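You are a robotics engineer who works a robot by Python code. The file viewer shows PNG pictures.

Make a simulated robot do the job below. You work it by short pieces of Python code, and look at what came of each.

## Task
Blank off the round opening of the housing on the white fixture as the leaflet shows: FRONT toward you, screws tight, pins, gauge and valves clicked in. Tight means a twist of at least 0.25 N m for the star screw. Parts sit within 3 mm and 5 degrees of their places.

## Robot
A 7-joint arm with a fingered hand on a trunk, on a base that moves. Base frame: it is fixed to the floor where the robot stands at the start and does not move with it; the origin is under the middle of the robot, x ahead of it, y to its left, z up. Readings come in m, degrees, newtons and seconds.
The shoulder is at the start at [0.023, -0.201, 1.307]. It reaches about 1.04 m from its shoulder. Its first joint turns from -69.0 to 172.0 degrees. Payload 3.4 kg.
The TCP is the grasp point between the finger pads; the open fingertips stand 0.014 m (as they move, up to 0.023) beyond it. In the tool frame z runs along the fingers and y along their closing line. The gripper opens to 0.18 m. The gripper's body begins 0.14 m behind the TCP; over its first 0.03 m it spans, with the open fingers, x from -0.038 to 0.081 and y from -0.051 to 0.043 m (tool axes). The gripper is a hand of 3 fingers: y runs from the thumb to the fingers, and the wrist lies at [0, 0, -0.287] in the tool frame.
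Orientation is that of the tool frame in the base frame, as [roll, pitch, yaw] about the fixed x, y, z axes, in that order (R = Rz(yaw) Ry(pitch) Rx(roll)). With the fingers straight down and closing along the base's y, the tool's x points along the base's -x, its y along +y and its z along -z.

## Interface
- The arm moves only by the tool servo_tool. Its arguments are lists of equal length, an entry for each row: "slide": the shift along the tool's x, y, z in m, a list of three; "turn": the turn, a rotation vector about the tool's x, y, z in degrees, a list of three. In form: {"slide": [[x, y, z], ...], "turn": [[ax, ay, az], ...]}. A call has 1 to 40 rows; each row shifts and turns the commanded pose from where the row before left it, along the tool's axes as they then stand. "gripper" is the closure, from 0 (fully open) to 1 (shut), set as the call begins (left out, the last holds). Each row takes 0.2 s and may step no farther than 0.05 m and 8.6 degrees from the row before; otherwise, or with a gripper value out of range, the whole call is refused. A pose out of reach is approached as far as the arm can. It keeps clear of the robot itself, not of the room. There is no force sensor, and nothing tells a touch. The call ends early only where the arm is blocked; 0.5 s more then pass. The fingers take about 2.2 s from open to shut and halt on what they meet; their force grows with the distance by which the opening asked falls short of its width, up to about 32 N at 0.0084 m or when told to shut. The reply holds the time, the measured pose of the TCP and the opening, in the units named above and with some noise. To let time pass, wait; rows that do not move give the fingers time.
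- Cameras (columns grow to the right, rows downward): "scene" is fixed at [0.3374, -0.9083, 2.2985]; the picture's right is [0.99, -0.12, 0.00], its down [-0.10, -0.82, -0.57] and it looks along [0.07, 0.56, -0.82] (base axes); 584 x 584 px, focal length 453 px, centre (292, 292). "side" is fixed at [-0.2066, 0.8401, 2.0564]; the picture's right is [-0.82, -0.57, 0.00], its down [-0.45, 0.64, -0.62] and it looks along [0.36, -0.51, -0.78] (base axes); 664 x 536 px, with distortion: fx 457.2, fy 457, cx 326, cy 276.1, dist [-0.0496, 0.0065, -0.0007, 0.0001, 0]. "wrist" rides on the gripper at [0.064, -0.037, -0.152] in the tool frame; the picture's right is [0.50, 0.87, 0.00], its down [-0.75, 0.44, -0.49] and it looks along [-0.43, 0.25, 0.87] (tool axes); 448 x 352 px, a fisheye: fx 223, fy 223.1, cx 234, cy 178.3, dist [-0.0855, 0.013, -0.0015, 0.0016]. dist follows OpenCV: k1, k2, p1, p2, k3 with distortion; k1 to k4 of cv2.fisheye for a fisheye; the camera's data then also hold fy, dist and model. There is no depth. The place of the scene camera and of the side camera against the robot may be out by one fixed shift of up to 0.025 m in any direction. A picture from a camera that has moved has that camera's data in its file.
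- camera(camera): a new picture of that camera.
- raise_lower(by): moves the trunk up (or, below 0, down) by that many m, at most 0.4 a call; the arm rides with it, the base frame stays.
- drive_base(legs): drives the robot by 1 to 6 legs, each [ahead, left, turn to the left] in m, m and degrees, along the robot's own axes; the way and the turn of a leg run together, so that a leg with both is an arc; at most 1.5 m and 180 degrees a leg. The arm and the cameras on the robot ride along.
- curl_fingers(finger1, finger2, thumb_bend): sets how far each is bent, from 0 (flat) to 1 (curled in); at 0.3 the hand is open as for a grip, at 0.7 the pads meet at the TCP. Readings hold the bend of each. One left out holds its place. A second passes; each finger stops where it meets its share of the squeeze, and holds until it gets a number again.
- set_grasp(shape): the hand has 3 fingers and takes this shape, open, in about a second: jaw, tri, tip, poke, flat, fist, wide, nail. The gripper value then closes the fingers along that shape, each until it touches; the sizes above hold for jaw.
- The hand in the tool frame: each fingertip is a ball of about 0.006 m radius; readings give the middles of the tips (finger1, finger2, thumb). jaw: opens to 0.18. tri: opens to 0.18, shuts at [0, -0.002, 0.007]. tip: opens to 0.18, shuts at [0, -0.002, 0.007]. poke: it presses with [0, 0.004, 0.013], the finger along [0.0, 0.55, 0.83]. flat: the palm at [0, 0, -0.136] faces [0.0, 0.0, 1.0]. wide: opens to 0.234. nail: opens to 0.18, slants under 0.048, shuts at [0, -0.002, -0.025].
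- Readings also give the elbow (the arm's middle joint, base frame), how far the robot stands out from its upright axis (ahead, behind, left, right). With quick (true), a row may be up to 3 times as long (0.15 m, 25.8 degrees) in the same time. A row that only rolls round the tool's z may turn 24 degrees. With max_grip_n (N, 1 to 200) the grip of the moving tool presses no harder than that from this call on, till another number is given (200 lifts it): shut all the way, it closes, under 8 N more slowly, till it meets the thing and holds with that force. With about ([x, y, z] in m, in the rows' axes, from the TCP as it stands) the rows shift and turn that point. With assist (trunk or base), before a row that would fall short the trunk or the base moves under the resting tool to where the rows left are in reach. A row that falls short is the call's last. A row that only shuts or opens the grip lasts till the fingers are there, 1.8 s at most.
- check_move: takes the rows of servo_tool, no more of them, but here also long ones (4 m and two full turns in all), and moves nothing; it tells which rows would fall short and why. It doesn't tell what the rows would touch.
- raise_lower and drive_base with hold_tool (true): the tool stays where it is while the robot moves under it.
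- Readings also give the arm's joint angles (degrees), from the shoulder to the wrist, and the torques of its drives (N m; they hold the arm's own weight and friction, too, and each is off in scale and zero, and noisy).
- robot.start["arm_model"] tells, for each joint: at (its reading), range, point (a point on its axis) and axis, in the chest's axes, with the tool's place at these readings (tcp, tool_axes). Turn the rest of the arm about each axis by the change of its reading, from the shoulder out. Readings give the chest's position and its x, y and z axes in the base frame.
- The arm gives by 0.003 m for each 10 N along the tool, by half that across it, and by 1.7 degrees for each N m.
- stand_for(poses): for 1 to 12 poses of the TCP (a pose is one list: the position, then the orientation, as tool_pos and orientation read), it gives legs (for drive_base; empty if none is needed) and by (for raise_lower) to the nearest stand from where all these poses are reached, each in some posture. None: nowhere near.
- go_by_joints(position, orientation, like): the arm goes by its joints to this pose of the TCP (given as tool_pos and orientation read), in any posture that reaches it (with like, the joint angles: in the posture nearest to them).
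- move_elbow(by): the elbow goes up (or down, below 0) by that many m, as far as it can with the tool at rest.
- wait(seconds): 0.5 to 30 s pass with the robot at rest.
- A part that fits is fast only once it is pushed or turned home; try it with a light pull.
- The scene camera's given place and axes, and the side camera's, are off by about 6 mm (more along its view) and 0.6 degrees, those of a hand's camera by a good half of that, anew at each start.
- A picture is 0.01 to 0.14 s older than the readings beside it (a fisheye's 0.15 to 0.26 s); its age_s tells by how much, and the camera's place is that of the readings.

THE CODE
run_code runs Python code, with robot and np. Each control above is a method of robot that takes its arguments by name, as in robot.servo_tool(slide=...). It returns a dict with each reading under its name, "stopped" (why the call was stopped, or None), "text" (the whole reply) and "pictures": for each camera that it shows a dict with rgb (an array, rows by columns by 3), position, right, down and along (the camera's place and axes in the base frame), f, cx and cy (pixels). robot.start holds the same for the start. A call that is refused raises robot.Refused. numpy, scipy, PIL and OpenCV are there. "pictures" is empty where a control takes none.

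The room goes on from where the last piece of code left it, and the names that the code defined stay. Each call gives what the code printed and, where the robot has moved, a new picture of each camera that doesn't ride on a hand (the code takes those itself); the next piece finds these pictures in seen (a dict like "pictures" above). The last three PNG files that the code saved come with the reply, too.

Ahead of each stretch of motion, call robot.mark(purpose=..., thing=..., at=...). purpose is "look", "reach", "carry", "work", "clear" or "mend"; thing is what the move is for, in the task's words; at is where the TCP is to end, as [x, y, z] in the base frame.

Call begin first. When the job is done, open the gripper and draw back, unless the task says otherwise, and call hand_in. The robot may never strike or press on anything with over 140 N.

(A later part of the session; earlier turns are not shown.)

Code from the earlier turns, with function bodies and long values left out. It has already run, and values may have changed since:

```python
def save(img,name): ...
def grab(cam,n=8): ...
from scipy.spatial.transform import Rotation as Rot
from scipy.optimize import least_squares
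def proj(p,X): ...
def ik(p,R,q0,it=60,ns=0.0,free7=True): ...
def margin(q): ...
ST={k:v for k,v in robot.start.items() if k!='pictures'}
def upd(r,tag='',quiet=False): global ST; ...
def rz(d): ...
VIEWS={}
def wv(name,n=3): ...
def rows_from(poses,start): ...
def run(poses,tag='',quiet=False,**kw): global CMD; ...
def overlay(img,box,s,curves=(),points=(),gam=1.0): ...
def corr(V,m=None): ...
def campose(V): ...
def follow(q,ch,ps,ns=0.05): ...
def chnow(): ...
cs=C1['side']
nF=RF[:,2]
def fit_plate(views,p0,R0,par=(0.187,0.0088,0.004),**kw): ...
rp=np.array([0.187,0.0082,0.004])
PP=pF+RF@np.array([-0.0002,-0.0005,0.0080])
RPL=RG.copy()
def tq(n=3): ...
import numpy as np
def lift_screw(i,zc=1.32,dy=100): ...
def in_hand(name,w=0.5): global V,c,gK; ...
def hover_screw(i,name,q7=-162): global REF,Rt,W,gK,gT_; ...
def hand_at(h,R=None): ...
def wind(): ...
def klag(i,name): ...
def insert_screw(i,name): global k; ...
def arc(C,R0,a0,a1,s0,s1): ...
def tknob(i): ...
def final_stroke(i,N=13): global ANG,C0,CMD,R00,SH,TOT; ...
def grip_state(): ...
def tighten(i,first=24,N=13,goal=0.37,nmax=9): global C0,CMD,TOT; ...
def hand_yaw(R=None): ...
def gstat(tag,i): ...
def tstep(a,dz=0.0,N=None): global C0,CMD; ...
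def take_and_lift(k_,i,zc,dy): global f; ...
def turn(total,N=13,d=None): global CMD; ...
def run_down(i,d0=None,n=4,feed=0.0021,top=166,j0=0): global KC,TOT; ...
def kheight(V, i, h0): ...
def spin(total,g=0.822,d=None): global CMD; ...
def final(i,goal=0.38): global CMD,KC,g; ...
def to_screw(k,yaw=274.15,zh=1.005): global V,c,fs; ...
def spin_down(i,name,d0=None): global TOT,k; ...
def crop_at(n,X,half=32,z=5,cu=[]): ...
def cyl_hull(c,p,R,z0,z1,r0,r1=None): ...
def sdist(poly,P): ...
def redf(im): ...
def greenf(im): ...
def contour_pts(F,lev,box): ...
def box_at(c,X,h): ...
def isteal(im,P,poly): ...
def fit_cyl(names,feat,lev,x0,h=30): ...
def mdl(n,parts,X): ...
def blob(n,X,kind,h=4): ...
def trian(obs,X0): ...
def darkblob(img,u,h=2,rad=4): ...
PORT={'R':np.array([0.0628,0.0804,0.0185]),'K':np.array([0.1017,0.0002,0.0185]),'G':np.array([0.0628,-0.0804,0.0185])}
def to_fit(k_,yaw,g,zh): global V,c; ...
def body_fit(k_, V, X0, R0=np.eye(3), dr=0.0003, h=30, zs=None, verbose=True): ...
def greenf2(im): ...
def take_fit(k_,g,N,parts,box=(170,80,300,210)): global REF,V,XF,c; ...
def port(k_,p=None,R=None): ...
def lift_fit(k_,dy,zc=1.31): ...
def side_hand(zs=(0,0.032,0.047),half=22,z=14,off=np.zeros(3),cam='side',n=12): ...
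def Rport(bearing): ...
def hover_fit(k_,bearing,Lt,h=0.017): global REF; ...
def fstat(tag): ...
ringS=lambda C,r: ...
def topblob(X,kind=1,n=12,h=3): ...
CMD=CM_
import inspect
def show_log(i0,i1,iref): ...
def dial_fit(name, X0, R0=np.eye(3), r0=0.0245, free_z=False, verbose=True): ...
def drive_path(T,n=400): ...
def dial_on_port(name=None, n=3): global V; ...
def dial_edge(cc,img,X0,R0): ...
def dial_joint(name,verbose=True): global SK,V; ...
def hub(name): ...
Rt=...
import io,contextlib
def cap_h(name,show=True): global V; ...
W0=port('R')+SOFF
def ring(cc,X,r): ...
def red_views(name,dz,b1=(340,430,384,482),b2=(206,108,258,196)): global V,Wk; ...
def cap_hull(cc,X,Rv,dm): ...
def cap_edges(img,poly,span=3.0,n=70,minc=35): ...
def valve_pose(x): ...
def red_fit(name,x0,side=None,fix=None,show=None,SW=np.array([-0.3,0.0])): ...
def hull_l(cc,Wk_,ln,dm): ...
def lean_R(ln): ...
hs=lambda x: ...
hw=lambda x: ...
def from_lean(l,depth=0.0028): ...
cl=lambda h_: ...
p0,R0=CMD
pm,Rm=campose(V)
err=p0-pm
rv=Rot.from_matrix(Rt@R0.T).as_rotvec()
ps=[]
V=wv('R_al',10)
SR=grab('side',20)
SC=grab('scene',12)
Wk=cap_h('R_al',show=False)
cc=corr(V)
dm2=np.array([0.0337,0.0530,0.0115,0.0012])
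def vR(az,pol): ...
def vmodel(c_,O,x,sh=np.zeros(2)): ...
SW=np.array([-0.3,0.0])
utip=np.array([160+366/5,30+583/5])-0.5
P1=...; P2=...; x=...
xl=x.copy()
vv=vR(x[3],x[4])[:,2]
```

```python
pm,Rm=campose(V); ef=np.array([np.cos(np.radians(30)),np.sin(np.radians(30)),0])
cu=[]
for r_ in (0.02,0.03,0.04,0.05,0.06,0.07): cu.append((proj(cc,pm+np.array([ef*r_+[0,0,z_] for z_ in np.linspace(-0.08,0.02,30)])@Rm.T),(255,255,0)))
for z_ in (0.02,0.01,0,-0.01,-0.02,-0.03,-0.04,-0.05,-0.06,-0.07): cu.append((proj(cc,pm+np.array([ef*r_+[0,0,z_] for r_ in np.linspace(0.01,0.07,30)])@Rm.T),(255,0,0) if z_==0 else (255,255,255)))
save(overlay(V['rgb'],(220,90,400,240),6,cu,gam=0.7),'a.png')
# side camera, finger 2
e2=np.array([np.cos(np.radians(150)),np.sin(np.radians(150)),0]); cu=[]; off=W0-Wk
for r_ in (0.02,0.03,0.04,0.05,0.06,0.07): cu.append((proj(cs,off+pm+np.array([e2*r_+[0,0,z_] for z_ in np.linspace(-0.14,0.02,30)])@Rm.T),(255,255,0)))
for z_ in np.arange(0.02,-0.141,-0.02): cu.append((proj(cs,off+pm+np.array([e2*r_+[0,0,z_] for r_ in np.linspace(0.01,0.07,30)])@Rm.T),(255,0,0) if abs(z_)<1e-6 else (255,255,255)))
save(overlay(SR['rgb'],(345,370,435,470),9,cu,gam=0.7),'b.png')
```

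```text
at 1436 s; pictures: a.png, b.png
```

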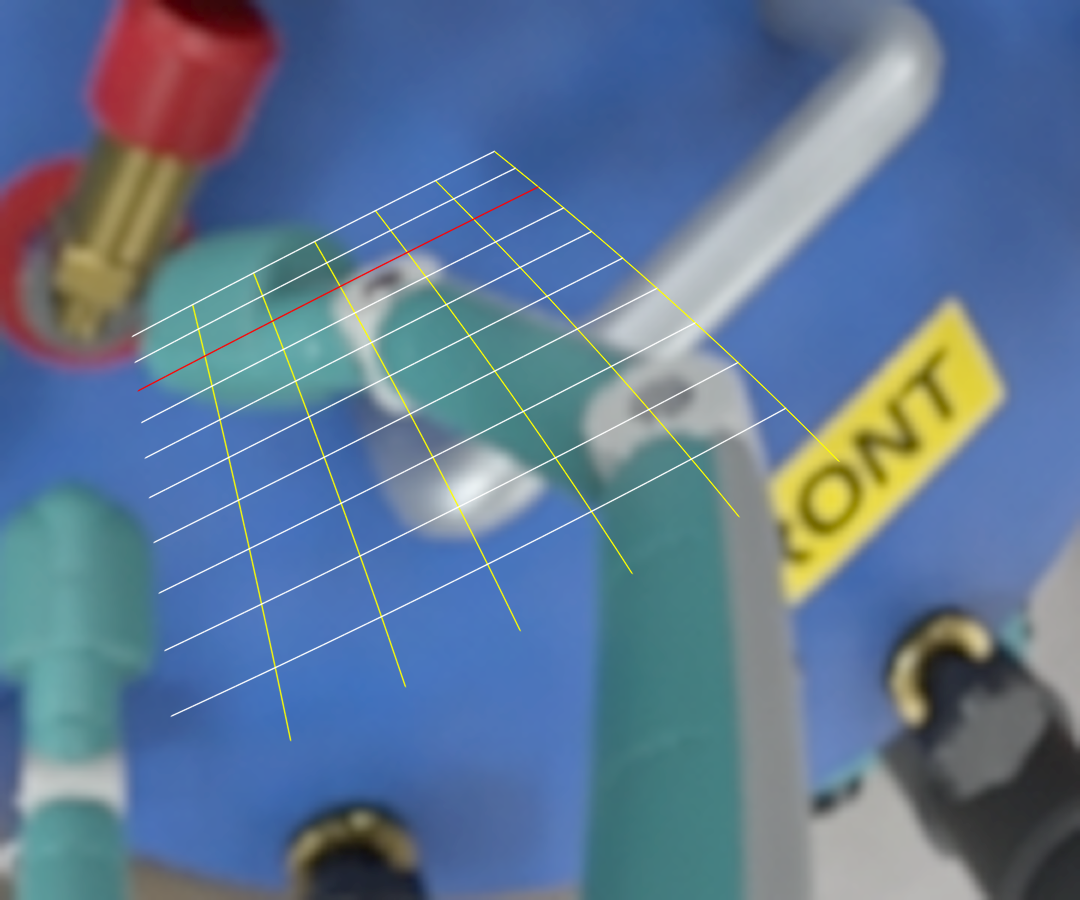

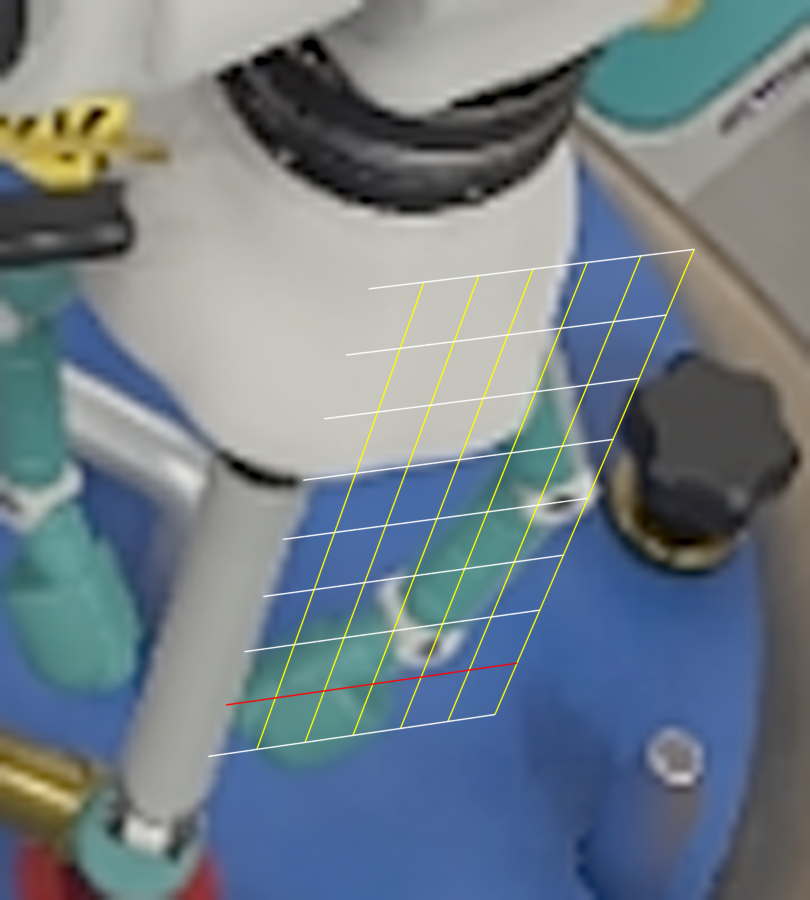

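```python
def rotv(ax,deg): return Rot.from_rotvec(np.array(ax,float)/np.linalg.norm(ax)*np.radians(deg)).as_matrix()
def hand_spheres(rho):
    # rho: tip radii of finger 1, finger 2, thumb (m); spheres (x,y,z,r) in the tool frame
    out=[]
    for r_,a in zip(rho,(30,150,270)):
        e=np.array([np.cos(np.radians(a)),np.sin(np.radians(a))]); r_=r_*1e3; K_=(0.55*r_+47,-62)
        L=[(r_,7,6),(r_+5,5.5,8.5),(r_+11,4,10),(r_+16,2,10.5),(r_+19,-7,7),(r_+25,-17,8)]
        L+=[((r_+25)*(1-t)+K_[0]*t,-17*(1-t)+K_[1]*t,8) for t in (0.25,0.5,0.75,1)]+[(K_[0]*(1-t)+33*t,-62*(1-t)-140*t,9) for t in np.linspace(0.15,1,7)]
        out+=[(e[0]*l[0],e[1]*l[0],l[1],l[2]) for l in L]
    out+=[(0,0,-160,48),(0,0,-200,45),(0,0,-240,45),(0,0,-287,70),(64,-37,-158,22)]
    return np.array(out)*1e-3
def cyl_d(P,c_,r,z0,z1):
    a=np.hypot(P[:,0]-c_[0],P[:,1]-c_[1])-r; b=np.maximum(z0-P[:,2],P[:,2]-z1); return np.where((a>0)|(b>0),np.hypot(np.maximum(a,0),np.maximum(b,0)),np.maximum(a,b))
PRp=PORT['R'].copy()
def clear(p,R,rho,W_=None):
    # p, R: tool pose in the base frame
    S=hand_spheres(rho); P=((p+S[:,:3]@R.T)-(Wk if W_ is None else W_))@RPL+PRp; rr=S[:,3]; d={}
    d['plate']=cyl_d(P,(0,0),0.187,-0.02,0)-rr; d['port']=cyl_d(P,PRp,0.012,0,0.0185)-rr; d['gauge']=cyl_d(P,PORT['K'],0.026,0.0375,0.0585)-rr; d['green']=cyl_d(P,PORT['G'],0.011,0,0.071)-rr
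    d['knob']=np.min([cyl_d(P,(0.1683*np.cos(a),0.1683*np.sin(a)),0.0195,0,0.038) for a in np.radians(np.arange(0,360,60))],axis=0)-rr
    d['pin']=cyl_d(P,(0,0.168),0.007,0,0.036)-rr
    Q=P.copy(); Q[:,1]=np.maximum(np.abs(Q[:,1])-0.066,0); d['handle']=cyl_d(Q,(0,0),0.007,0,0.056)-rr
    return {k_:round(float(v_.min())*1e3,1) for k_,v_ in d.items()}
xl[2]=0.0115; vv=vR(xl[3],xl[4])[:,2]; az=np.degrees(xl[3]); pol=np.degrees(xl[4])
def pick_pose(phi,beta,zg,rho=0.018):
    sdir=np.array([np.cos(np.radians(az-90)),np.sin(np.radians(az-90)),0]); u=vR(xl[3],np.radians(pol-phi))[:,2]
    Q=rotv(vv,beta); 
    if (Q@sdir)[2]<0 and beta>0: Q=rotv(vv,-beta)
    z=-(Q@u); y=Q@sdir; Rp=np.c_[np.cross(y,z),y,z]; C=xl[:3]+vv*zg
    y0=-(rho-0.0135)   # the valve's axis lies this far toward the thumb
    return Wk+RPL@(C-Rp@np.array([0,y0,0.007])),RPL@Rp,C
def up_pose(pk,spin,h):
    # the same grip with the valve upright, its shoulder h over the port
    p,R,C=pk; Q=RPL@rotv([0,0,1],spin)@rotv(np.cross(vv,[0,0,1]),pol)@RPL.T; sh=Wk+RPL@xl[:3]
    return Wk+nF*h+Q@(p-sh),Q@R
for beta in (0,15,30):
    for zg in (0.019,0.022):
        pk=pick_pose(60,beta,zg); print(beta,zg,'shut',clear(pk[0],pk[1],[0.018]*3),'\n      open',clear(pk[0],pk[1],[0.026]*3))
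pk=pick_pose(60,15,0.021)
for spin in (0,15,30,45,60):
    p,R=up_pose(pk,spin,0.005); u=-R[:,2]@RPL; print(spin,'u az',round(np.degrees(np.arctan2(u[1],u[0]))),'world',(-R[:,2]).round(2),clear(p,R,[0.018]*3),'\n      open',clear(p,R,[0.025]*3))
```

```text
0 0.019 shut {'plate': 26.9, 'port': 14.8, 'gauge': 0.9, 'green': 58.7, 'knob': 48.7, 'pin': 86.5, 'handle': 24.8} 
      open {'plate': 26.0, 'port': 16.3, 'gauge': 0.3, 'green': 54.3, 'knob': 47.3, 'pin': 79.9, 'handle': 20.9}
0 0.022 shut {'plate': 28.1, 'port': 16.2, 'gauge': -0.8, 'green': 57.1, 'knob': 51.4, 'pin': 89.4, 'handle': 25.6} 
      open {'plate': 27.2, 'port': 17.5, 'gauge': -1.5, 'green': 52.3, 'knob': 50.2, 'pin': 82.8, 'handle': 21.4}
15 0.019 shut {'plate': 24.3, 'port': 17.8, 'gauge': 2.4, 'green': 67.7, 'knob': 48.5, 'pin': 85.3, 'handle': 31.3} 
      open {'plate': 22.4, 'port': 19.6, 'gauge': 2.0, 'green': 62.3, 'knob': 47.4, 'pin': 78.4, 'handle': 27.5}
15 0.022 shut {'plate': 25.4, 'port': 19.1, 'gauge': 1.2, 'green': 65.9, 'knob': 50.4, 'pin': 88.2, 'handle': 31.9} 
      open {'plate': 23.5, 'port': 20.8, 'gauge': 1.3, 'green': 60.3, 'knob': 49.1, 'pin': 81.3, 'handle': 27.7}
30 0.019 shut {'plate': 17.5, 'port': 16.8, 'gauge': 5.3, 'green': 75.0, 'knob': 43.3, 'pin': 85.1, 'handle': 37.8} 
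      open {'plate': 13.8, 'port': 19.4, 'gauge': 5.9, 'green': 69.0, 'knob': 41.3, 'pin': 78.1, 'handle': 35.4}
30 0.022 shut {'plate': 18.7, 'port': 19.5, 'gauge': 4.8, 'green': 73.1, 'knob': 45.3, 'pin': 88.0, 'handle': 38.2} 
      open {'plate': 15.0, 'port': 22.0, 'gauge': 4.5, 'green': 66.8, 'knob': 43.1, 'pin': 81.1, 'handle': 35.6}
0 u az 100 world [-0.83 -0.32  0.46] {'plate': 11.0, 'port': 3.6, 'gauge': 51.9, 'green': 126.5, 'knob': 18.9, 'pin': 3.5, 'handle': 29.5} 
      open {'plate': 5.7, 'port': 4.4, 'gauge': 52.2, 'green': 123.5, 'knob': 20.1, 'pin': 0.4, 'handle': 29.2}
15 u az 115 world [-0.75 -0.53  0.41] {'plate': 11.0, 'port': 3.6, 'gauge': 46.4, 'green': 121.5, 'knob': 13.5, 'pin': 4.7, 'handle': 24.3} 
      open {'plate': 5.7, 'port': 4.4, 'gauge': 45.6, 'green': 117.7, 'knob': 12.9, 'pin': 3.4, 'handle': 21.4}
30 u az 130 world [-0.61 -0.7   0.37] {'plate': 11.0, 'port': 3.6, 'gauge': 41.3, 'green': 117.8, 'knob': 11.4, 'pin': 26.8, 'handle': 17.8} 
      open {'plate': 5.7, 'port': 4.4, 'gauge': 39.5, 'green': 113.5, 'knob': 10.5, 'pin': 27.0, 'handle': 15.6}
45 u az 145 world [-0.43 -0.84  0.33] {'plate': 11.0, 'port': 3.6, 'gauge': 36.5, 'green': 115.8, 'knob': 11.4, 'pin': 46.9, 'handle': 6.2} 
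      open {'plate': 5.7, 'port': 4.4, 'gauge': 34.5, 'green': 111.3, 'knob': 5.9, 'pin': 47.5, 'handle': 3.2}
60 u az 160 world [-0.23 -0.92  0.31] {'plate': 11.0, 'port': 3.6, 'gauge': 33.0, 'green': 115.6, 'knob': 11.2, 'pin': 40.9, 'handle': -7.1} 
      open {'plate': 5.7, 'port': 4.4, 'gauge': 30.9, 'green': 111.5, 'knob': 5.1, 'pin': 40.5, 'handle': -10.9}
at 1436 s; pictures: none, as the robot has not moved
```

```python
pk=pick_pose(60,30,0.020); SP=45
def slerp_R(Ra,Rb,u): return Rot.from_rotvec(Rot.from_matrix(Rb@Ra.T).as_rotvec()*u).as_matrix()@Ra
def erect_path(pk,spin,hl=0.030,n=10):
    p,R,C=pk; Cw=Wk+RPL@C; cl_=R.T@(Cw-p); p2,R2=up_pose(pk,spin,0.022); C2=p2+R2@cl_; C1=Cw+nF*hl; out=[(p+nF*0.008,R),(p+nF*0.02,R),(p+nF*hl,R)]
    for u in np.linspace(0,1,n+1)[1:]:
        R_=slerp_R(R,R2,u); c_=C1+(C2-C1)*u+nF*0.008*np.sin(np.pi*u); out.append((c_-R_@cl_,R_))
    return out
EP=erect_path(pk,SP); print(np.degrees(Rot.from_matrix(EP[-1][1]@pk[1].T).magnitude()))
for p_,R_ in EP[2::2]: print(clear(p_,R_,[0.018]*3))
def chest_at(x,y,h,dz=0):
    x0,y0,h0=ST['robot x, y, heading']; c0,A0=chnow(); Q=rz(h-h0); return (np.array([x,y,dz])+Q@(c0-[x0,y0,0]),Q@A0)
def try_stand(x,y,h,dz=0):
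    q=np.array(ST['joint angles']); x0,y0,h0=ST['robot x, y, heading']; p0,R0=CMD; p0=p0+nF*0.02
    for u in np.linspace(0,1,7)[1:]:
        q,m,e,_=follow(q,chest_at(x0+(x-x0)*u,y0+(y-y0)*u,h0+(h-h0)*u,dz*u),[(p0,R0)])
    ch=chest_at(x,y,h,dz); ps=[(p0+(pk[0]-p0)*u,slerp_R(R0,pk[1],u)) for u in (0.33,0.66,1)]+EP+[up_pose(pk,SP,0.004)]
    q,m,e,Q=follow(q,ch,ps); return m,e,Q
res_=[]
for x_ in (0.062,-0.03,-0.12,-0.2):
    for y_ in (-0.13,-0.2):
        for h_ in (162.6,145,180):
            m,e,Q=try_stand(x_,y_,h_); print(x_,y_,h_,'margin',round(m,1),'err',round(e,4),'pick',Q[2].round(0),'ins',Q[-1].round(0))
```

```text
79.66519113285857
{'plate': 47.9, 'port': 39.0, 'gauge': 17.6, 'green': 81.4, 'knob': 58.6, 'pin': 95.8, 'handle': 45.3}
{'plate': 55.0, 'port': 42.2, 'gauge': 24.8, 'green': 89.3, 'knob': 53.9, 'pin': 87.4, 'handle': 37.3}
{'plate': 59.6, 'port': 42.9, 'gauge': 31.5, 'green': 96.7, 'knob': 48.8, 'pin': 78.8, 'handle': 29.7}
{'plate': 51.2, 'port': 35.1, 'gauge': 37.0, 'green': 104.2, 'knob': 42.2, 'pin': 64.6, 'handle': 23.3}
{'plate': 39.3, 'port': 25.3, 'gauge': 41.6, 'green': 111.5, 'knob': 33.7, 'pin': 46.8, 'handle': 20.4}
{'plate': 27.0, 'port': 14.8, 'gauge': 46.4, 'green': 119.0, 'knob': 23.8, 'pin': 34.2, 'handle': 17.8}
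0.062 -0.13 162.6 margin 3.5 err 0.0 pick [-18. 112.  -5.  51. -52.  99.  20.] ins [-42. 142.   3.  91. -97.  95.  58.]
0.062 -0.13 145 margin 0.0 err 0.0298 pick [-58. 134.  21.  35. -37. 100.  13.] ins [ -61.  147.   36.   78. -109.  106.   49.]
0.062 -0.13 180 margin 11.4 err 0.0 pick [ 42. 117. -63.  57. -57. 100.  19.] ins [-20. 134. -28. 101. -97.  90.  63.]
0.062 -0.2 162.6 margin 3.4 err 0.0 pick [-58. 118.   6.  13. -32. 109.  -1.] ins [-45. 141.  -1.  80. -97.  88.  50.]
0.062 -0.2 145 margin 0.0 err 0.4577 pick [-66. 141.  10.   2. -17. 112.  -2.] ins [ -64.  147.   34.   67. -111.   99.   41.]
0.062 -0.2 180 margin 6.7 err 0.0 pick [ 21. 106. -45.  27. -59. 108.   3.] ins [-23. 133. -32.  90. -97.  83.  55.]
-0.03 -0.13 162.6 margin 7.9 err 0.0 pick [ 14. 110. -30.  57. -60. 102.  17.] ins [ -29.  137.   -9.  105. -102.   93.   63.]
-0.03 -0.13 145 margin 0.2 err 0.0 pick [-44. 125.  12.  48. -43.  97.  11.] ins [ -49.  146.   20.   94. -105.   98.   57.]
-0.03 -0.13 180 margin 8.7 err 0.0 pick [ 53. 125. -75.  61. -59. 101.  12.] ins [  -4.  133.  -44.  112. -105.   89.   66.]
-0.03 -0.2 162.6 margin 8.2 err 0.0 pick [-27. 110.  -5.  29. -51. 106.   0.] ins [ -32.  136.  -12.   94. -104.   86.   55.]
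-0.03 -0.2 145 margin 0.0 err 0.0662 pick [-61. 133.   3.  15. -19. 107.  -6.] ins [ -51.  145.   17.   82. -106.   92.   49.]
-0.03 -0.2 180 margin 8.9 err 0.0 pick [ 43. 113. -70.  34. -59. 106.  -1.] ins [  -8.  132.  -47.  101. -105.   80.   59.]
-0.12 -0.13 162.6 margin 11.2 err 0.0 pick [ 33. 115. -53.  60. -60. 101.   9.] ins [ -15.  133.  -24.  115. -110.   91.   65.]
-0.12 -0.13 145 margin 4.5 err 0.0 pick [-29. 118.   2.  53. -49.  98.   8.] ins [ -38.  141.    8.  106. -108.   94.   60.]
-0.12 -0.13 180 margin 2.3 err 0.0 pick [ 61. 132. -81.  61. -64. 103.   5.] ins [  12.  135.  -61.  121. -114.   88.   67.]
-0.12 -0.2 162.6 margin 7.6 err 0.0 pick [  3. 106. -25.  33. -63. 107.  -4.] ins [ -18.  132.  -27.  104. -111.   84.   58.]
-0.12 -0.2 145 margin 4.2 err 0.0 pick [-61. 125.   9.  16. -33. 108. -11.] ins [ -41.  140.    5.   94. -109.   87.   53.]
-0.12 -0.2 180 margin 6.0 err 0.0 pick [ 53. 119. -81.  34. -61. 106.  -9.] ins [   6.  134.  -63.  109. -113.   77.   61.]
-0.2 -0.13 162.6 margin 8.8 err 0.0 pick [ 43. 119. -65.  59. -61. 101.   1.] ins [   1.  132.  -41.  122. -118.   89.   65.]
-0.2 -0.13 145 margin 9.1 err 0.0 pick [-14. 112.  -7.  53. -58. 101.   3.] ins [ -27.  136.   -4.  114. -114.   91.   62.]
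-0.2 -0.13 180 margin 0.0 err 0.0351 pick [ 68. 136. -82.  57. -72. 108.  -3.] ins [  29.  140.  -77.  127. -125.   88.   63.]
-0.2 -0.2 162.6 margin 7.6 err 0.0 pick [ 22. 108. -46.  31. -63. 107. -12.] ins [  -4.  132.  -42.  110. -118.   80.   59.]
-0.2 -0.2 145 margin 7.2 err 0.0 pick [-52. 119.   5.  20. -40. 107. -15.] ins [ -31.  136.   -6.  102. -115.   84.   54.]
-0.2 -0.2 180 margin 1.0 err 0.0 pick [ 59. 122. -86.  29. -66. 108. -18.] ins [  15.  138.  -76.  114. -121.   73.   62.]
at 1436 s; pictures: none, as the robot has not moved
```

```python
x0,y0,h0=ST['robot x, y, heading']
for dz in (0.04,0,-0.06,-0.12):
    for (x_,y_,h_) in ((x0,y0,h0),(x0,y0,172),(0.0,y0,168),(-0.05,-0.14,165)):
        m,e,Q=try_stand(x_,y_,h_,dz); print(dz,x_,y_,h_,'margin',round(m,1),'err',round(e,4),'pick',Q[2].round(0),'ins',Q[-1].round(0))
p0,R0=CMD; ps=[(p0+nF*0.01,R0)]+[(p0+nF*0.01+(pk[0]+nF*0.02-p0-nF*0.01)*u,slerp_R(R0,pk[1],u)) for u in (0.25,0.5,0.75,1)]+[pk[:2]]+EP+[up_pose(pk,SP,0.004)]
sl,tu=rows_from(ps,CMD); r=robot.check_move(slide=sl,turn=tu); print(r['text'])
```

```text
0.04 0.0621 -0.1309 162.6 margin 4.0 err 0.0 pick [-20. 109.  -3.  52. -54.  96.  21.] ins [-48. 141.   4.  90. -97.  93.  62.]
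0.04 0.0621 -0.1309 172 margin 10.1 err 0.0 pick [ 27. 108. -45.  56. -60.  98.  21.] ins [-37. 135. -11.  95. -97.  91.  65.]
0.04 0.0 -0.1309 168 margin 11.1 err 0.0 pick [ 30. 109. -48.  59. -61.  98.  18.] ins [ -33.  134.  -12.  102. -102.   91.   67.]
0.04 -0.05 -0.14 165 margin 12.3 err 0.0 pick [ 30. 109. -49.  58. -62.  99.  14.] ins [ -30.  133.  -15.  106. -106.   90.   67.]
0 0.0621 -0.1309 162.6 margin 3.5 err 0.0 pick [-19. 112.  -5.  51. -51.  99.  19.] ins [-42. 142.   3.  91. -97.  95.  58.]
0 0.0621 -0.1309 172 margin 8.1 err 0.0 pick [ 21. 110. -39.  54. -58. 102.  21.] ins [-31. 137. -13.  97. -96.  92.  61.]
0 0.0 -0.1309 168 margin 9.0 err 0.0 pick [ 25. 111. -43.  58. -59. 101.  18.] ins [ -27.  136.  -15.  103. -101.   92.   63.]
0 -0.05 -0.14 165 margin 9.9 err 0.0 pick [ 25. 111. -43.  56. -60. 102.  13.] ins [ -23.  135.  -17.  107. -104.   91.   63.]
-0.06 0.0621 -0.1309 162.6 margin 2.4 err 0.0 pick [-19. 117.  -6.  46. -48. 105.  17.] ins [-34. 142.   1.  92. -96.  97.  52.]
-0.06 0.0621 -0.1309 172 margin 5.6 err 0.0 pick [ 13. 114. -32.  50. -54. 106.  18.] ins [-23. 139. -15.  97. -96.  95.  55.]
-0.06 0.0 -0.1309 168 margin 6.3 err 0.0 pick [ 17. 115. -36.  53. -55. 106.  15.] ins [-18. 138. -16. 104. -99.  94.  56.]
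-0.06 -0.05 -0.14 165 margin 7.0 err 0.0 pick [ 16. 115. -36.  52. -56. 107.  11.] ins [ -14.  138.  -19.  107. -103.   93.   56.]
-0.12 0.0621 -0.1309 162.6 margin 1.3 err 0.0 pick [-22. 122.  -5.  38. -44. 111.  13.] ins [-28. 144.   1.  91. -96. 100.  46.]
-0.12 0.0621 -0.1309 172 margin 3.1 err 0.0 pick [  5. 119. -27.  43. -50. 112.  15.] ins [-16. 141. -16.  96. -95.  98.  48.]
-0.12 0.0 -0.1309 168 margin 3.8 err 0.0 pick [  9. 120. -30.  47. -51. 111.  12.] ins [-11. 141. -17. 103. -98.  97.  49.]
-0.12 -0.05 -0.14 165 margin 3.2 err 0.0 pick [  8. 120. -31.  45. -52. 112.   7.] ins [  -7.  140.  -19.  106. -102.   96.   48.]
every row is in reach
fingertips at the last pose, as now bent (base frame): [[-0.094, 0.605, 1.239], [-0.106, 0.6, 1.209], [-0.119, 0.622, 1.229]]
at 1436 s; pictures: scene, side
```

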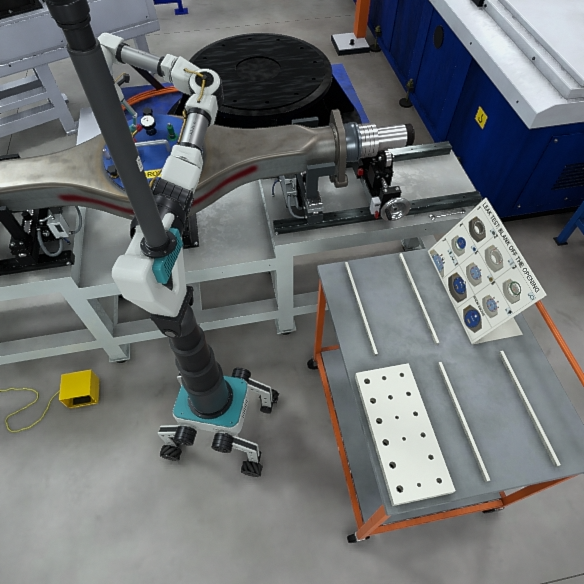

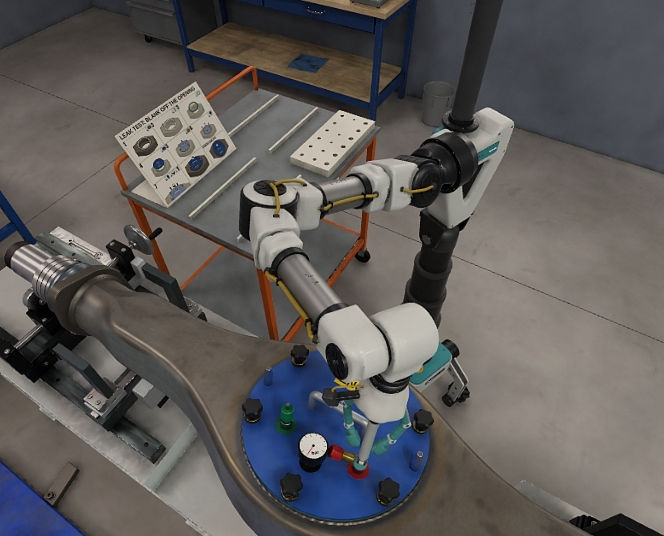

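```python
def valve_gap(p,R,rho,x=None):
    x=xl if x is None else x; S=hand_spheres(rho); P=(((p+S[:,:3]@R.T)-Wk)@RPL-x[:3])@vR(x[3],x[4])
    d=np.min([cyl_d(P,(0,0),r_,z0,z1) for z0,z1,r_ in ((-0.013,0,0.004),(0,0.008,0.0105),(0.008,0.0337,0.0083),(0.0337,0.053,0.0113))],axis=0)-S[:,3]
    return (d[:51].reshape(3,17).min(1)*1e3).round(1)
for rho in (0.026,0.022,0.020,0.018,0.016): print(rho,valve_gap(pk[0],pk[1],[rho]*3))
p0,R0=CMD; pm,Rm=campose(V); err=p0-pm; print('cmd-meas',(err*1e3).round(1))
pre=pk[0]-pk[1][:,2]*0.024
ps=[(p0+(pre-p0)*u+nF*0.008*np.sin(np.pi*u),slerp_R(R0,pk[1],u)) for u in (0.2,0.4,0.6,0.8,1.0)]
print(np.degrees(Rot.from_matrix(pk[1]@R0.T).magnitude()))
for p_,R_ in ps+[(pk[0]-pk[1][:,2]*d_,pk[1]) for d_ in (0.016,0.008,0)]: print(valve_gap(p_,R_,[0.027]*3),clear(p_,R_,[0.027]*3))
```

```text
0.026 [3.5 4.3 7.2]
0.022 [0.9 1.7 3.2]
0.02 [-0.4  0.4  1.2]
0.018 [-1.7 -0.9 -0.8]
0.016 [-2.9 -2.2 -2.8]
cmd-meas [0.5 0.9 0.9]
27.864017868533008
[18.4 35.9 31.5] {'plate': 62.8, 'port': 50.8, 'gauge': 26.1, 'green': 91.5, 'knob': 45.6, 'pin': 70.3, 'handle': 45.6}
[17.7 35.4 27.8] {'plate': 60.0, 'port': 50.4, 'gauge': 23.2, 'green': 87.7, 'knob': 48.8, 'pin': 77.2, 'handle': 48.1}
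[14.6 32.8 23. ] {'plate': 54.4, 'port': 48.0, 'gauge': 18.9, 'green': 83.2, 'knob': 50.1, 'pin': 82.6, 'handle': 48.9}
[ 9.1 27.6 17.6] {'plate': 45.5, 'port': 43.9, 'gauge': 12.4, 'green': 78.1, 'knob': 49.7, 'pin': 86.8, 'handle': 49.3}
[ 2.9 20.9 13.4] {'plate': 35.0, 'port': 40.0, 'gauge': 4.5, 'green': 73.0, 'knob': 48.1, 'pin': 90.6, 'handle': 49.9}
[ 0.7 14.8 10.2] {'plate': 27.9, 'port': 33.0, 'gauge': 1.7, 'green': 70.7, 'knob': 44.9, 'pin': 86.0, 'handle': 44.3}
[1.3 9.4 9.2] {'plate': 20.8, 'port': 26.5, 'gauge': 2.7, 'green': 69.2, 'knob': 42.8, 'pin': 81.9, 'handle': 39.3}
[4.2 5.  8.2] {'plate': 13.8, 'port': 20.7, 'gauge': 5.6, 'green': 67.4, 'knob': 41.7, 'pin': 78.3, 'handle': 35.2}
at 1436 s; pictures: none, as the robot has not moved
```

```python
best=[]
for rho in (0.026,0.029):
  for a in range(0,360,30):
    for t in (0,15,30,45):
        d=RPL@vR(np.radians(a),np.radians(t))[:,2]; vs=[];gs=[]
        for L_ in (0.004,0.008,0.014,0.02,0.028,0.036):
            vs.append(valve_gap(pk[0]+d*L_,pk[1],[rho]*3).min()); gs.append(min(clear(pk[0]+d*L_,pk[1],[rho]*3).values()))
        best.append((min(min(vs),min(gs)),rho,a,t,min(vs),min(gs)))
best.sort(reverse=True); print(*best[:8],sep='\n')
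```

```text
(np.float64(5.7), 0.029, 120, 30, np.float64(5.7), 7.5)
(np.float64(5.7), 0.029, 120, 15, np.float64(5.7), 6.8)
(np.float64(5.6), 0.029, 330, 0, np.float64(5.6), 6.0)
(np.float64(5.6), 0.029, 300, 0, np.float64(5.6), 6.0)
(np.float64(5.6), 0.029, 270, 0, np.float64(5.6), 6.0)
(np.float64(5.6), 0.029, 240, 0, np.float64(5.6), 6.0)
(np.float64(5.6), 0.029, 210, 0, np.float64(5.6), 6.0)
(np.float64(5.6), 0.029, 180, 0, np.float64(5.6), 6.0)
at 1436 s; pictures: none, as the robot has not moved
```

```python
dA=RPL@vR(np.radians(120),np.radians(15))[:,2]; pre=pk[0]+dA*0.022; p0,R0=CMD
robot.mark(purpose='mend',thing='red valve',at=list(map(float,pk[0])))
ps=[(p0+(pre-p0)*u+nF*0.004*np.sin(np.pi*u),slerp_R(R0,pk[1],u)) for u in (0.2,0.45,0.7,0.9,1.0)]
print([ (valve_gap(p_,R_,[0.029]*3).min(),min(clear(p_,R_,[0.029]*3).values())) for p_,R_ in ps])
run(ps,'over',quiet=True,gripper=0.745,max_grip_n=200); upd(robot.wait(seconds=0.5),'wait',True); print(ST['joint angles'],ST['elbow'],ST['stopped']); REF=dict(ST)
def lie_fit(name,x,side=True,tipx=None,show=True,prior=None,zfix=None):
    global V,SR,Wk,cc
    V=wv(name,8); cc=corr(V); SR=grab('side',12)
    with contextlib.redirect_stdout(io.StringIO()): pp_,Rp_,_=fit_plate([(cc,V['f32'])],PP,RPL,par=rp,spans=(8,5,3),prior=(0.004,0.1))
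    Wk=port('R',pp_,Rp_); x0=np.array(x,float); x=x0.copy(); pr=np.array([0.004]*3+[0.1,0.1]) if prior is None else np.array(prior)
    for it in range(5):
        P1=cap_edges(V['f32'],vmodel(cc,Wk,x)[0][:-1],span=5 if it<3 else 2); P2=cap_edges(SR['f32'],vmodel(cs,W0,x,SW)[0][:-1],span=4 if it<3 else 2,n=50) if side else np.zeros((0,2))
        res=lambda x:np.r_[sdist(vmodel(cc,Wk,x)[0][:-1],P1)/0.4 if len(P1) else [],sdist(vmodel(cs,W0,x,SW)[0][:-1],P2)/0.4 if len(P2) else [],(x-x0)/pr]
        s=least_squares(res,x,loss='soft_l1',x_scale=[0.001]*3+[0.02]*2); x=s.x
    v_=vR(x[3],x[4])[:,2]; pm,Rm=campose(V)
    print(name,'plate d',((pp_-PP)*1e3).round(1),'shoulder',(x[:3]*1e3).round(1),'az,pol',np.degrees(x[3:]).round(1),'cap mid',((x[:3]+v_*0.043)*1e3).round(1),'n',len(P1),len(P2),'tool',((pm-Wk)@RPL*1e3).round(1))
    if show: vshow(x)
    return x
def vshow(x,h1=48,z1=8,h2=32):
    mid=x[:3]+vR(x[3],x[4])[:,2]*0.02; u=proj(cc,(Wk+RPL@mid)[None])[0].astype(int); b=(u[0]-h1,u[1]-h1,u[0]+h1,u[1]+h1)
    save(np.hstack([overlay(V['rgb'],b,z1,[(h_,(0,255,255)) for h_ in vmodel(cc,Wk,x)]+[(ring(cc,Wk,0.005),(255,255,255)),(ring(cc,Wk,0.012),(255,255,255))],gam=0.7),overlay(V['rgb'],b,z1,[],gam=0.7)]),'a.png')
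    u=proj(cs,(W0+RPL@mid)[None])[0].astype(int); b=(u[0]-h2,u[1]-h2,u[0]+h2,u[1]+h2)
    save(np.hstack([overlay(SR['rgb'],b,11,[(h_,(0,255,255)) for h_ in vmodel(cs,W0,x,SW)],gam=0.7),overlay(SR['rgb'],b,11,[],gam=0.7)]),'b.png')
x2=lie_fit('R_am',xl)
```

```text
[(np.float64(18.6), 26.6), (np.float64(18.5), 24.2), (np.float64(16.7), 20.6), (np.float64(11.5), 16.9), (np.float64(8.5), 14.9)]
[-15.9, 108.7, 6.3, 53.4, -62.0, 105.4, 25.8] [0.1491, 0.4332, 1.4991] None
R_am plate d [1.6 0.8 0.6] shoulder [ 6.9 -6.8 13. ] az,pol [292.9  68. ] cap mid [ 22.4 -43.6  29.1] n 49 0 tool [  8.1 -18.3  48.4]
at 1438 s; pictures: scene, side, a.png, b.png
```

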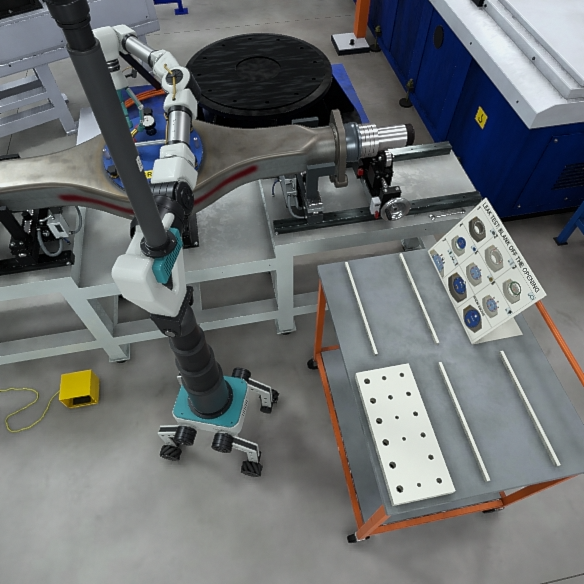

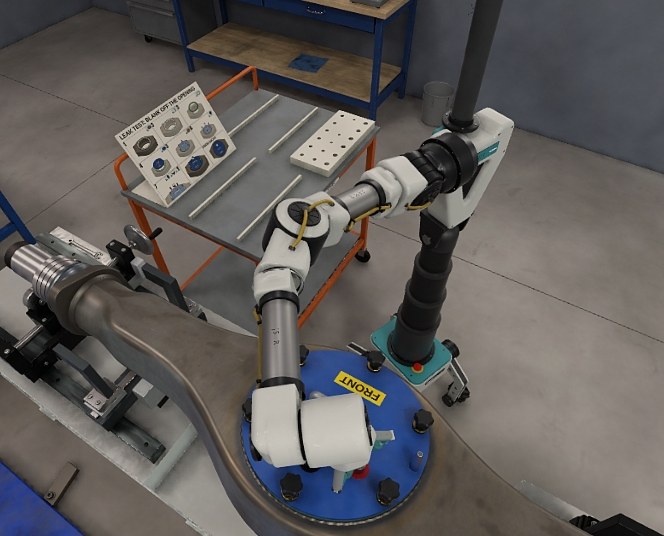

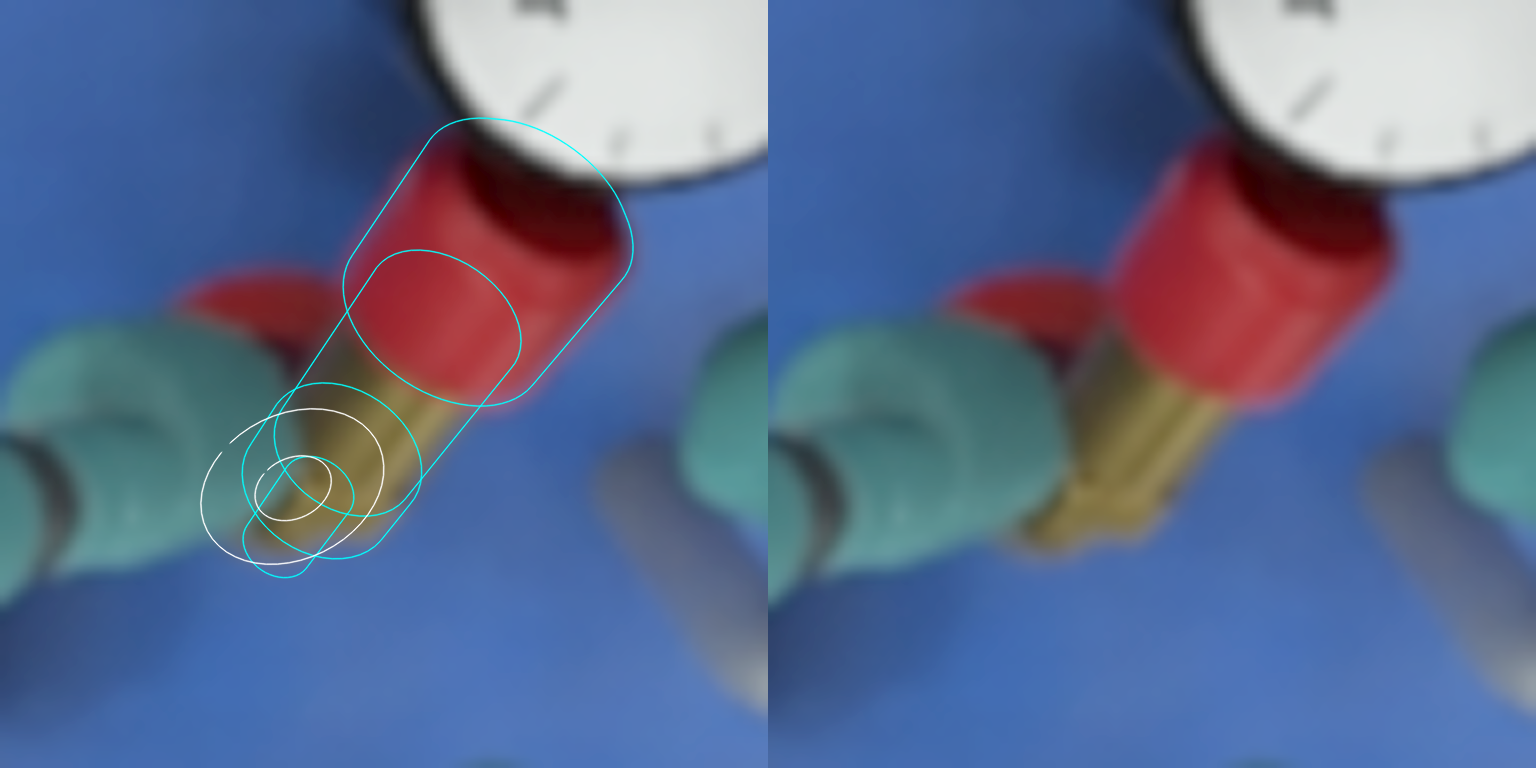

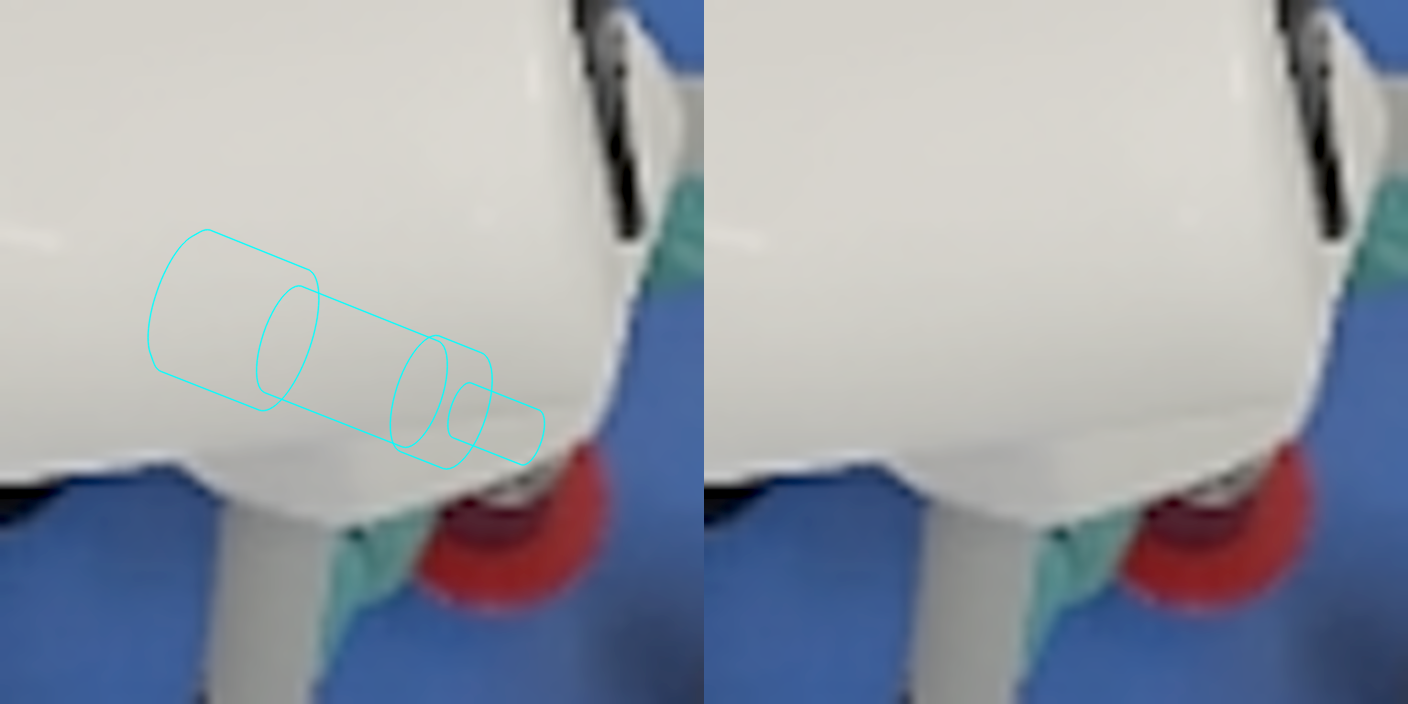

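```python
def wk_of(name):
    cc_=corr(VIEWS[name])
    with contextlib.redirect_stdout(io.StringIO()): pp_,Rp_,_=fit_plate([(cc_,VIEWS[name]['f32'])],PP,RPL,par=rp,spans=(8,5,3),prior=(0.004,0.1))
    return cc_,port('R',pp_,Rp_)
VW=[wk_of(n_) for n_ in ('R_al','R_am')]; x=xl.copy()
for it in range(5):
    Ps=[]
    for n_,(c_,w_) in zip(('R_al','R_am'),VW):
        P=cap_edges(VIEWS[n_]['f32'],vmodel(c_,w_,x)[0][:-1],span=4 if it<3 else 2)
        ue=proj(c_,(w_+RPL@(x[:3]+vR(x[3],x[4])[:,2]*0.053))[None])[0]; u0=proj(c_,(w_+RPL@x[:3])[None])[0]; d=(ue-u0)/np.linalg.norm(ue-u0)
        Ps.append(P[(P-ue)@d<0])
    res=lambda x:np.concatenate([sdist(vmodel(c_,w_,x)[0][:-1],P)/0.4 for (c_,w_),P in zip(VW,Ps)]+[(x-xl)/np.array([0.004]*3+[0.05,0.05])])
    s=least_squares(res,x,loss='soft_l1',x_scale=[0.001]*3+[0.02]*2); x=s.x
v_=vR(x[3],x[4])[:,2]; print((x[:3]*1e3).round(1),np.degrees(x[3:]).round(1),'tip',((x[:3]-v_*0.013)*1e3).round(1),'C',((x[:3]+v_*0.02)*1e3).round(1),'was',(pk[2]*1e3).round(1),[len(P) for P in Ps],np.median(np.abs(s.fun))*0.4)
ims=[]
for n_,(c_,w_) in zip(('R_al','R_am'),VW):
    u=proj(c_,(w_+RPL@(x[:3]+v_*0.02))[None])[0].astype(int); ims.append(overlay(VIEWS[n_]['rgb'],(u[0]-40,u[1]-44,u[0]+40,u[1]+36),10,[(h_,(0,255,255)) for h_ in vmodel(c_,w_,x)],gam=0.7))
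save(np.hstack(ims),'a.png'); xj=x.copy()
```

```text
[ 4.6 -7.2 10.4] [294.6  66.7] tip [-0.4  3.6  5.3] C [ 12.2 -23.9  18.4] was [ 12.2 -24.   19.1] [50, 44] 0.20573967913958074
at 1438 s; pictures: a.png
```

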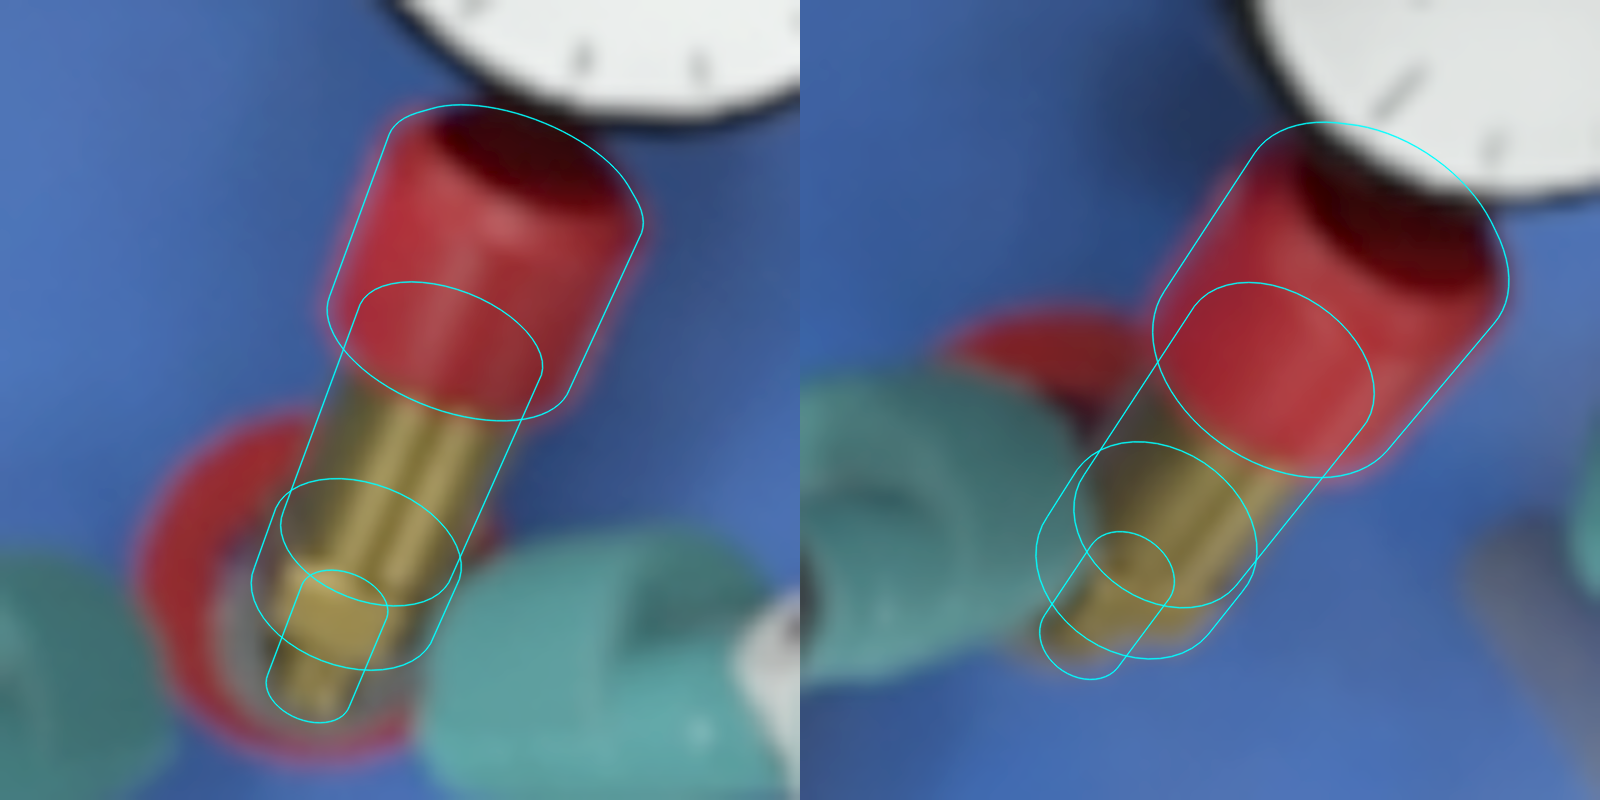

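```python
xl=xj.copy(); vv=vR(xl[3],xl[4])[:,2]; az=np.degrees(xl[3]); pol=np.degrees(xl[4]); Wk=VW[1][1]
pk=pick_pose(60,30,0.020); pm,Rm=campose(V); p0,R0=CMD; err=p0-pm; print('cmd-meas',(err*1e3).round(1),np.degrees(Rot.from_matrix(R0@Rm.T).magnitude()))
run([(pk[0]+err+dA*d_,pk[1]) for d_ in (0.013,0.005,0.0)],'down',quiet=True); upd(robot.wait(seconds=0.5),'wait',True); REF=dict(ST)
x2=lie_fit('R_an',xl,side=False,prior=[0.002]*3+[0.03,0.03]); pm,Rm=campose(V); tgt=pick_pose(60,30,0.020)[0]; print('off',((tgt-pm)@RPL*1e3).round(1),valve_gap(pm,Rm,[0.029]*3))
```

```text
cmd-meas [ 1.3 -0.5  1.4] 0.34689843385028296
R_an plate d [ 1.6 -0.3  2.5] shoulder [ 5.8 -7.9 10.8] az,pol [294.9  65.7] cap mid [ 22.3 -43.5  28.5] n 46 0 tool [ 10.6 -25.3  26.1]
off [0.9 0.9 0.5] [6.6 6.3 9.5]
at 1440 s; pictures: scene, side, a.png, b.png
```

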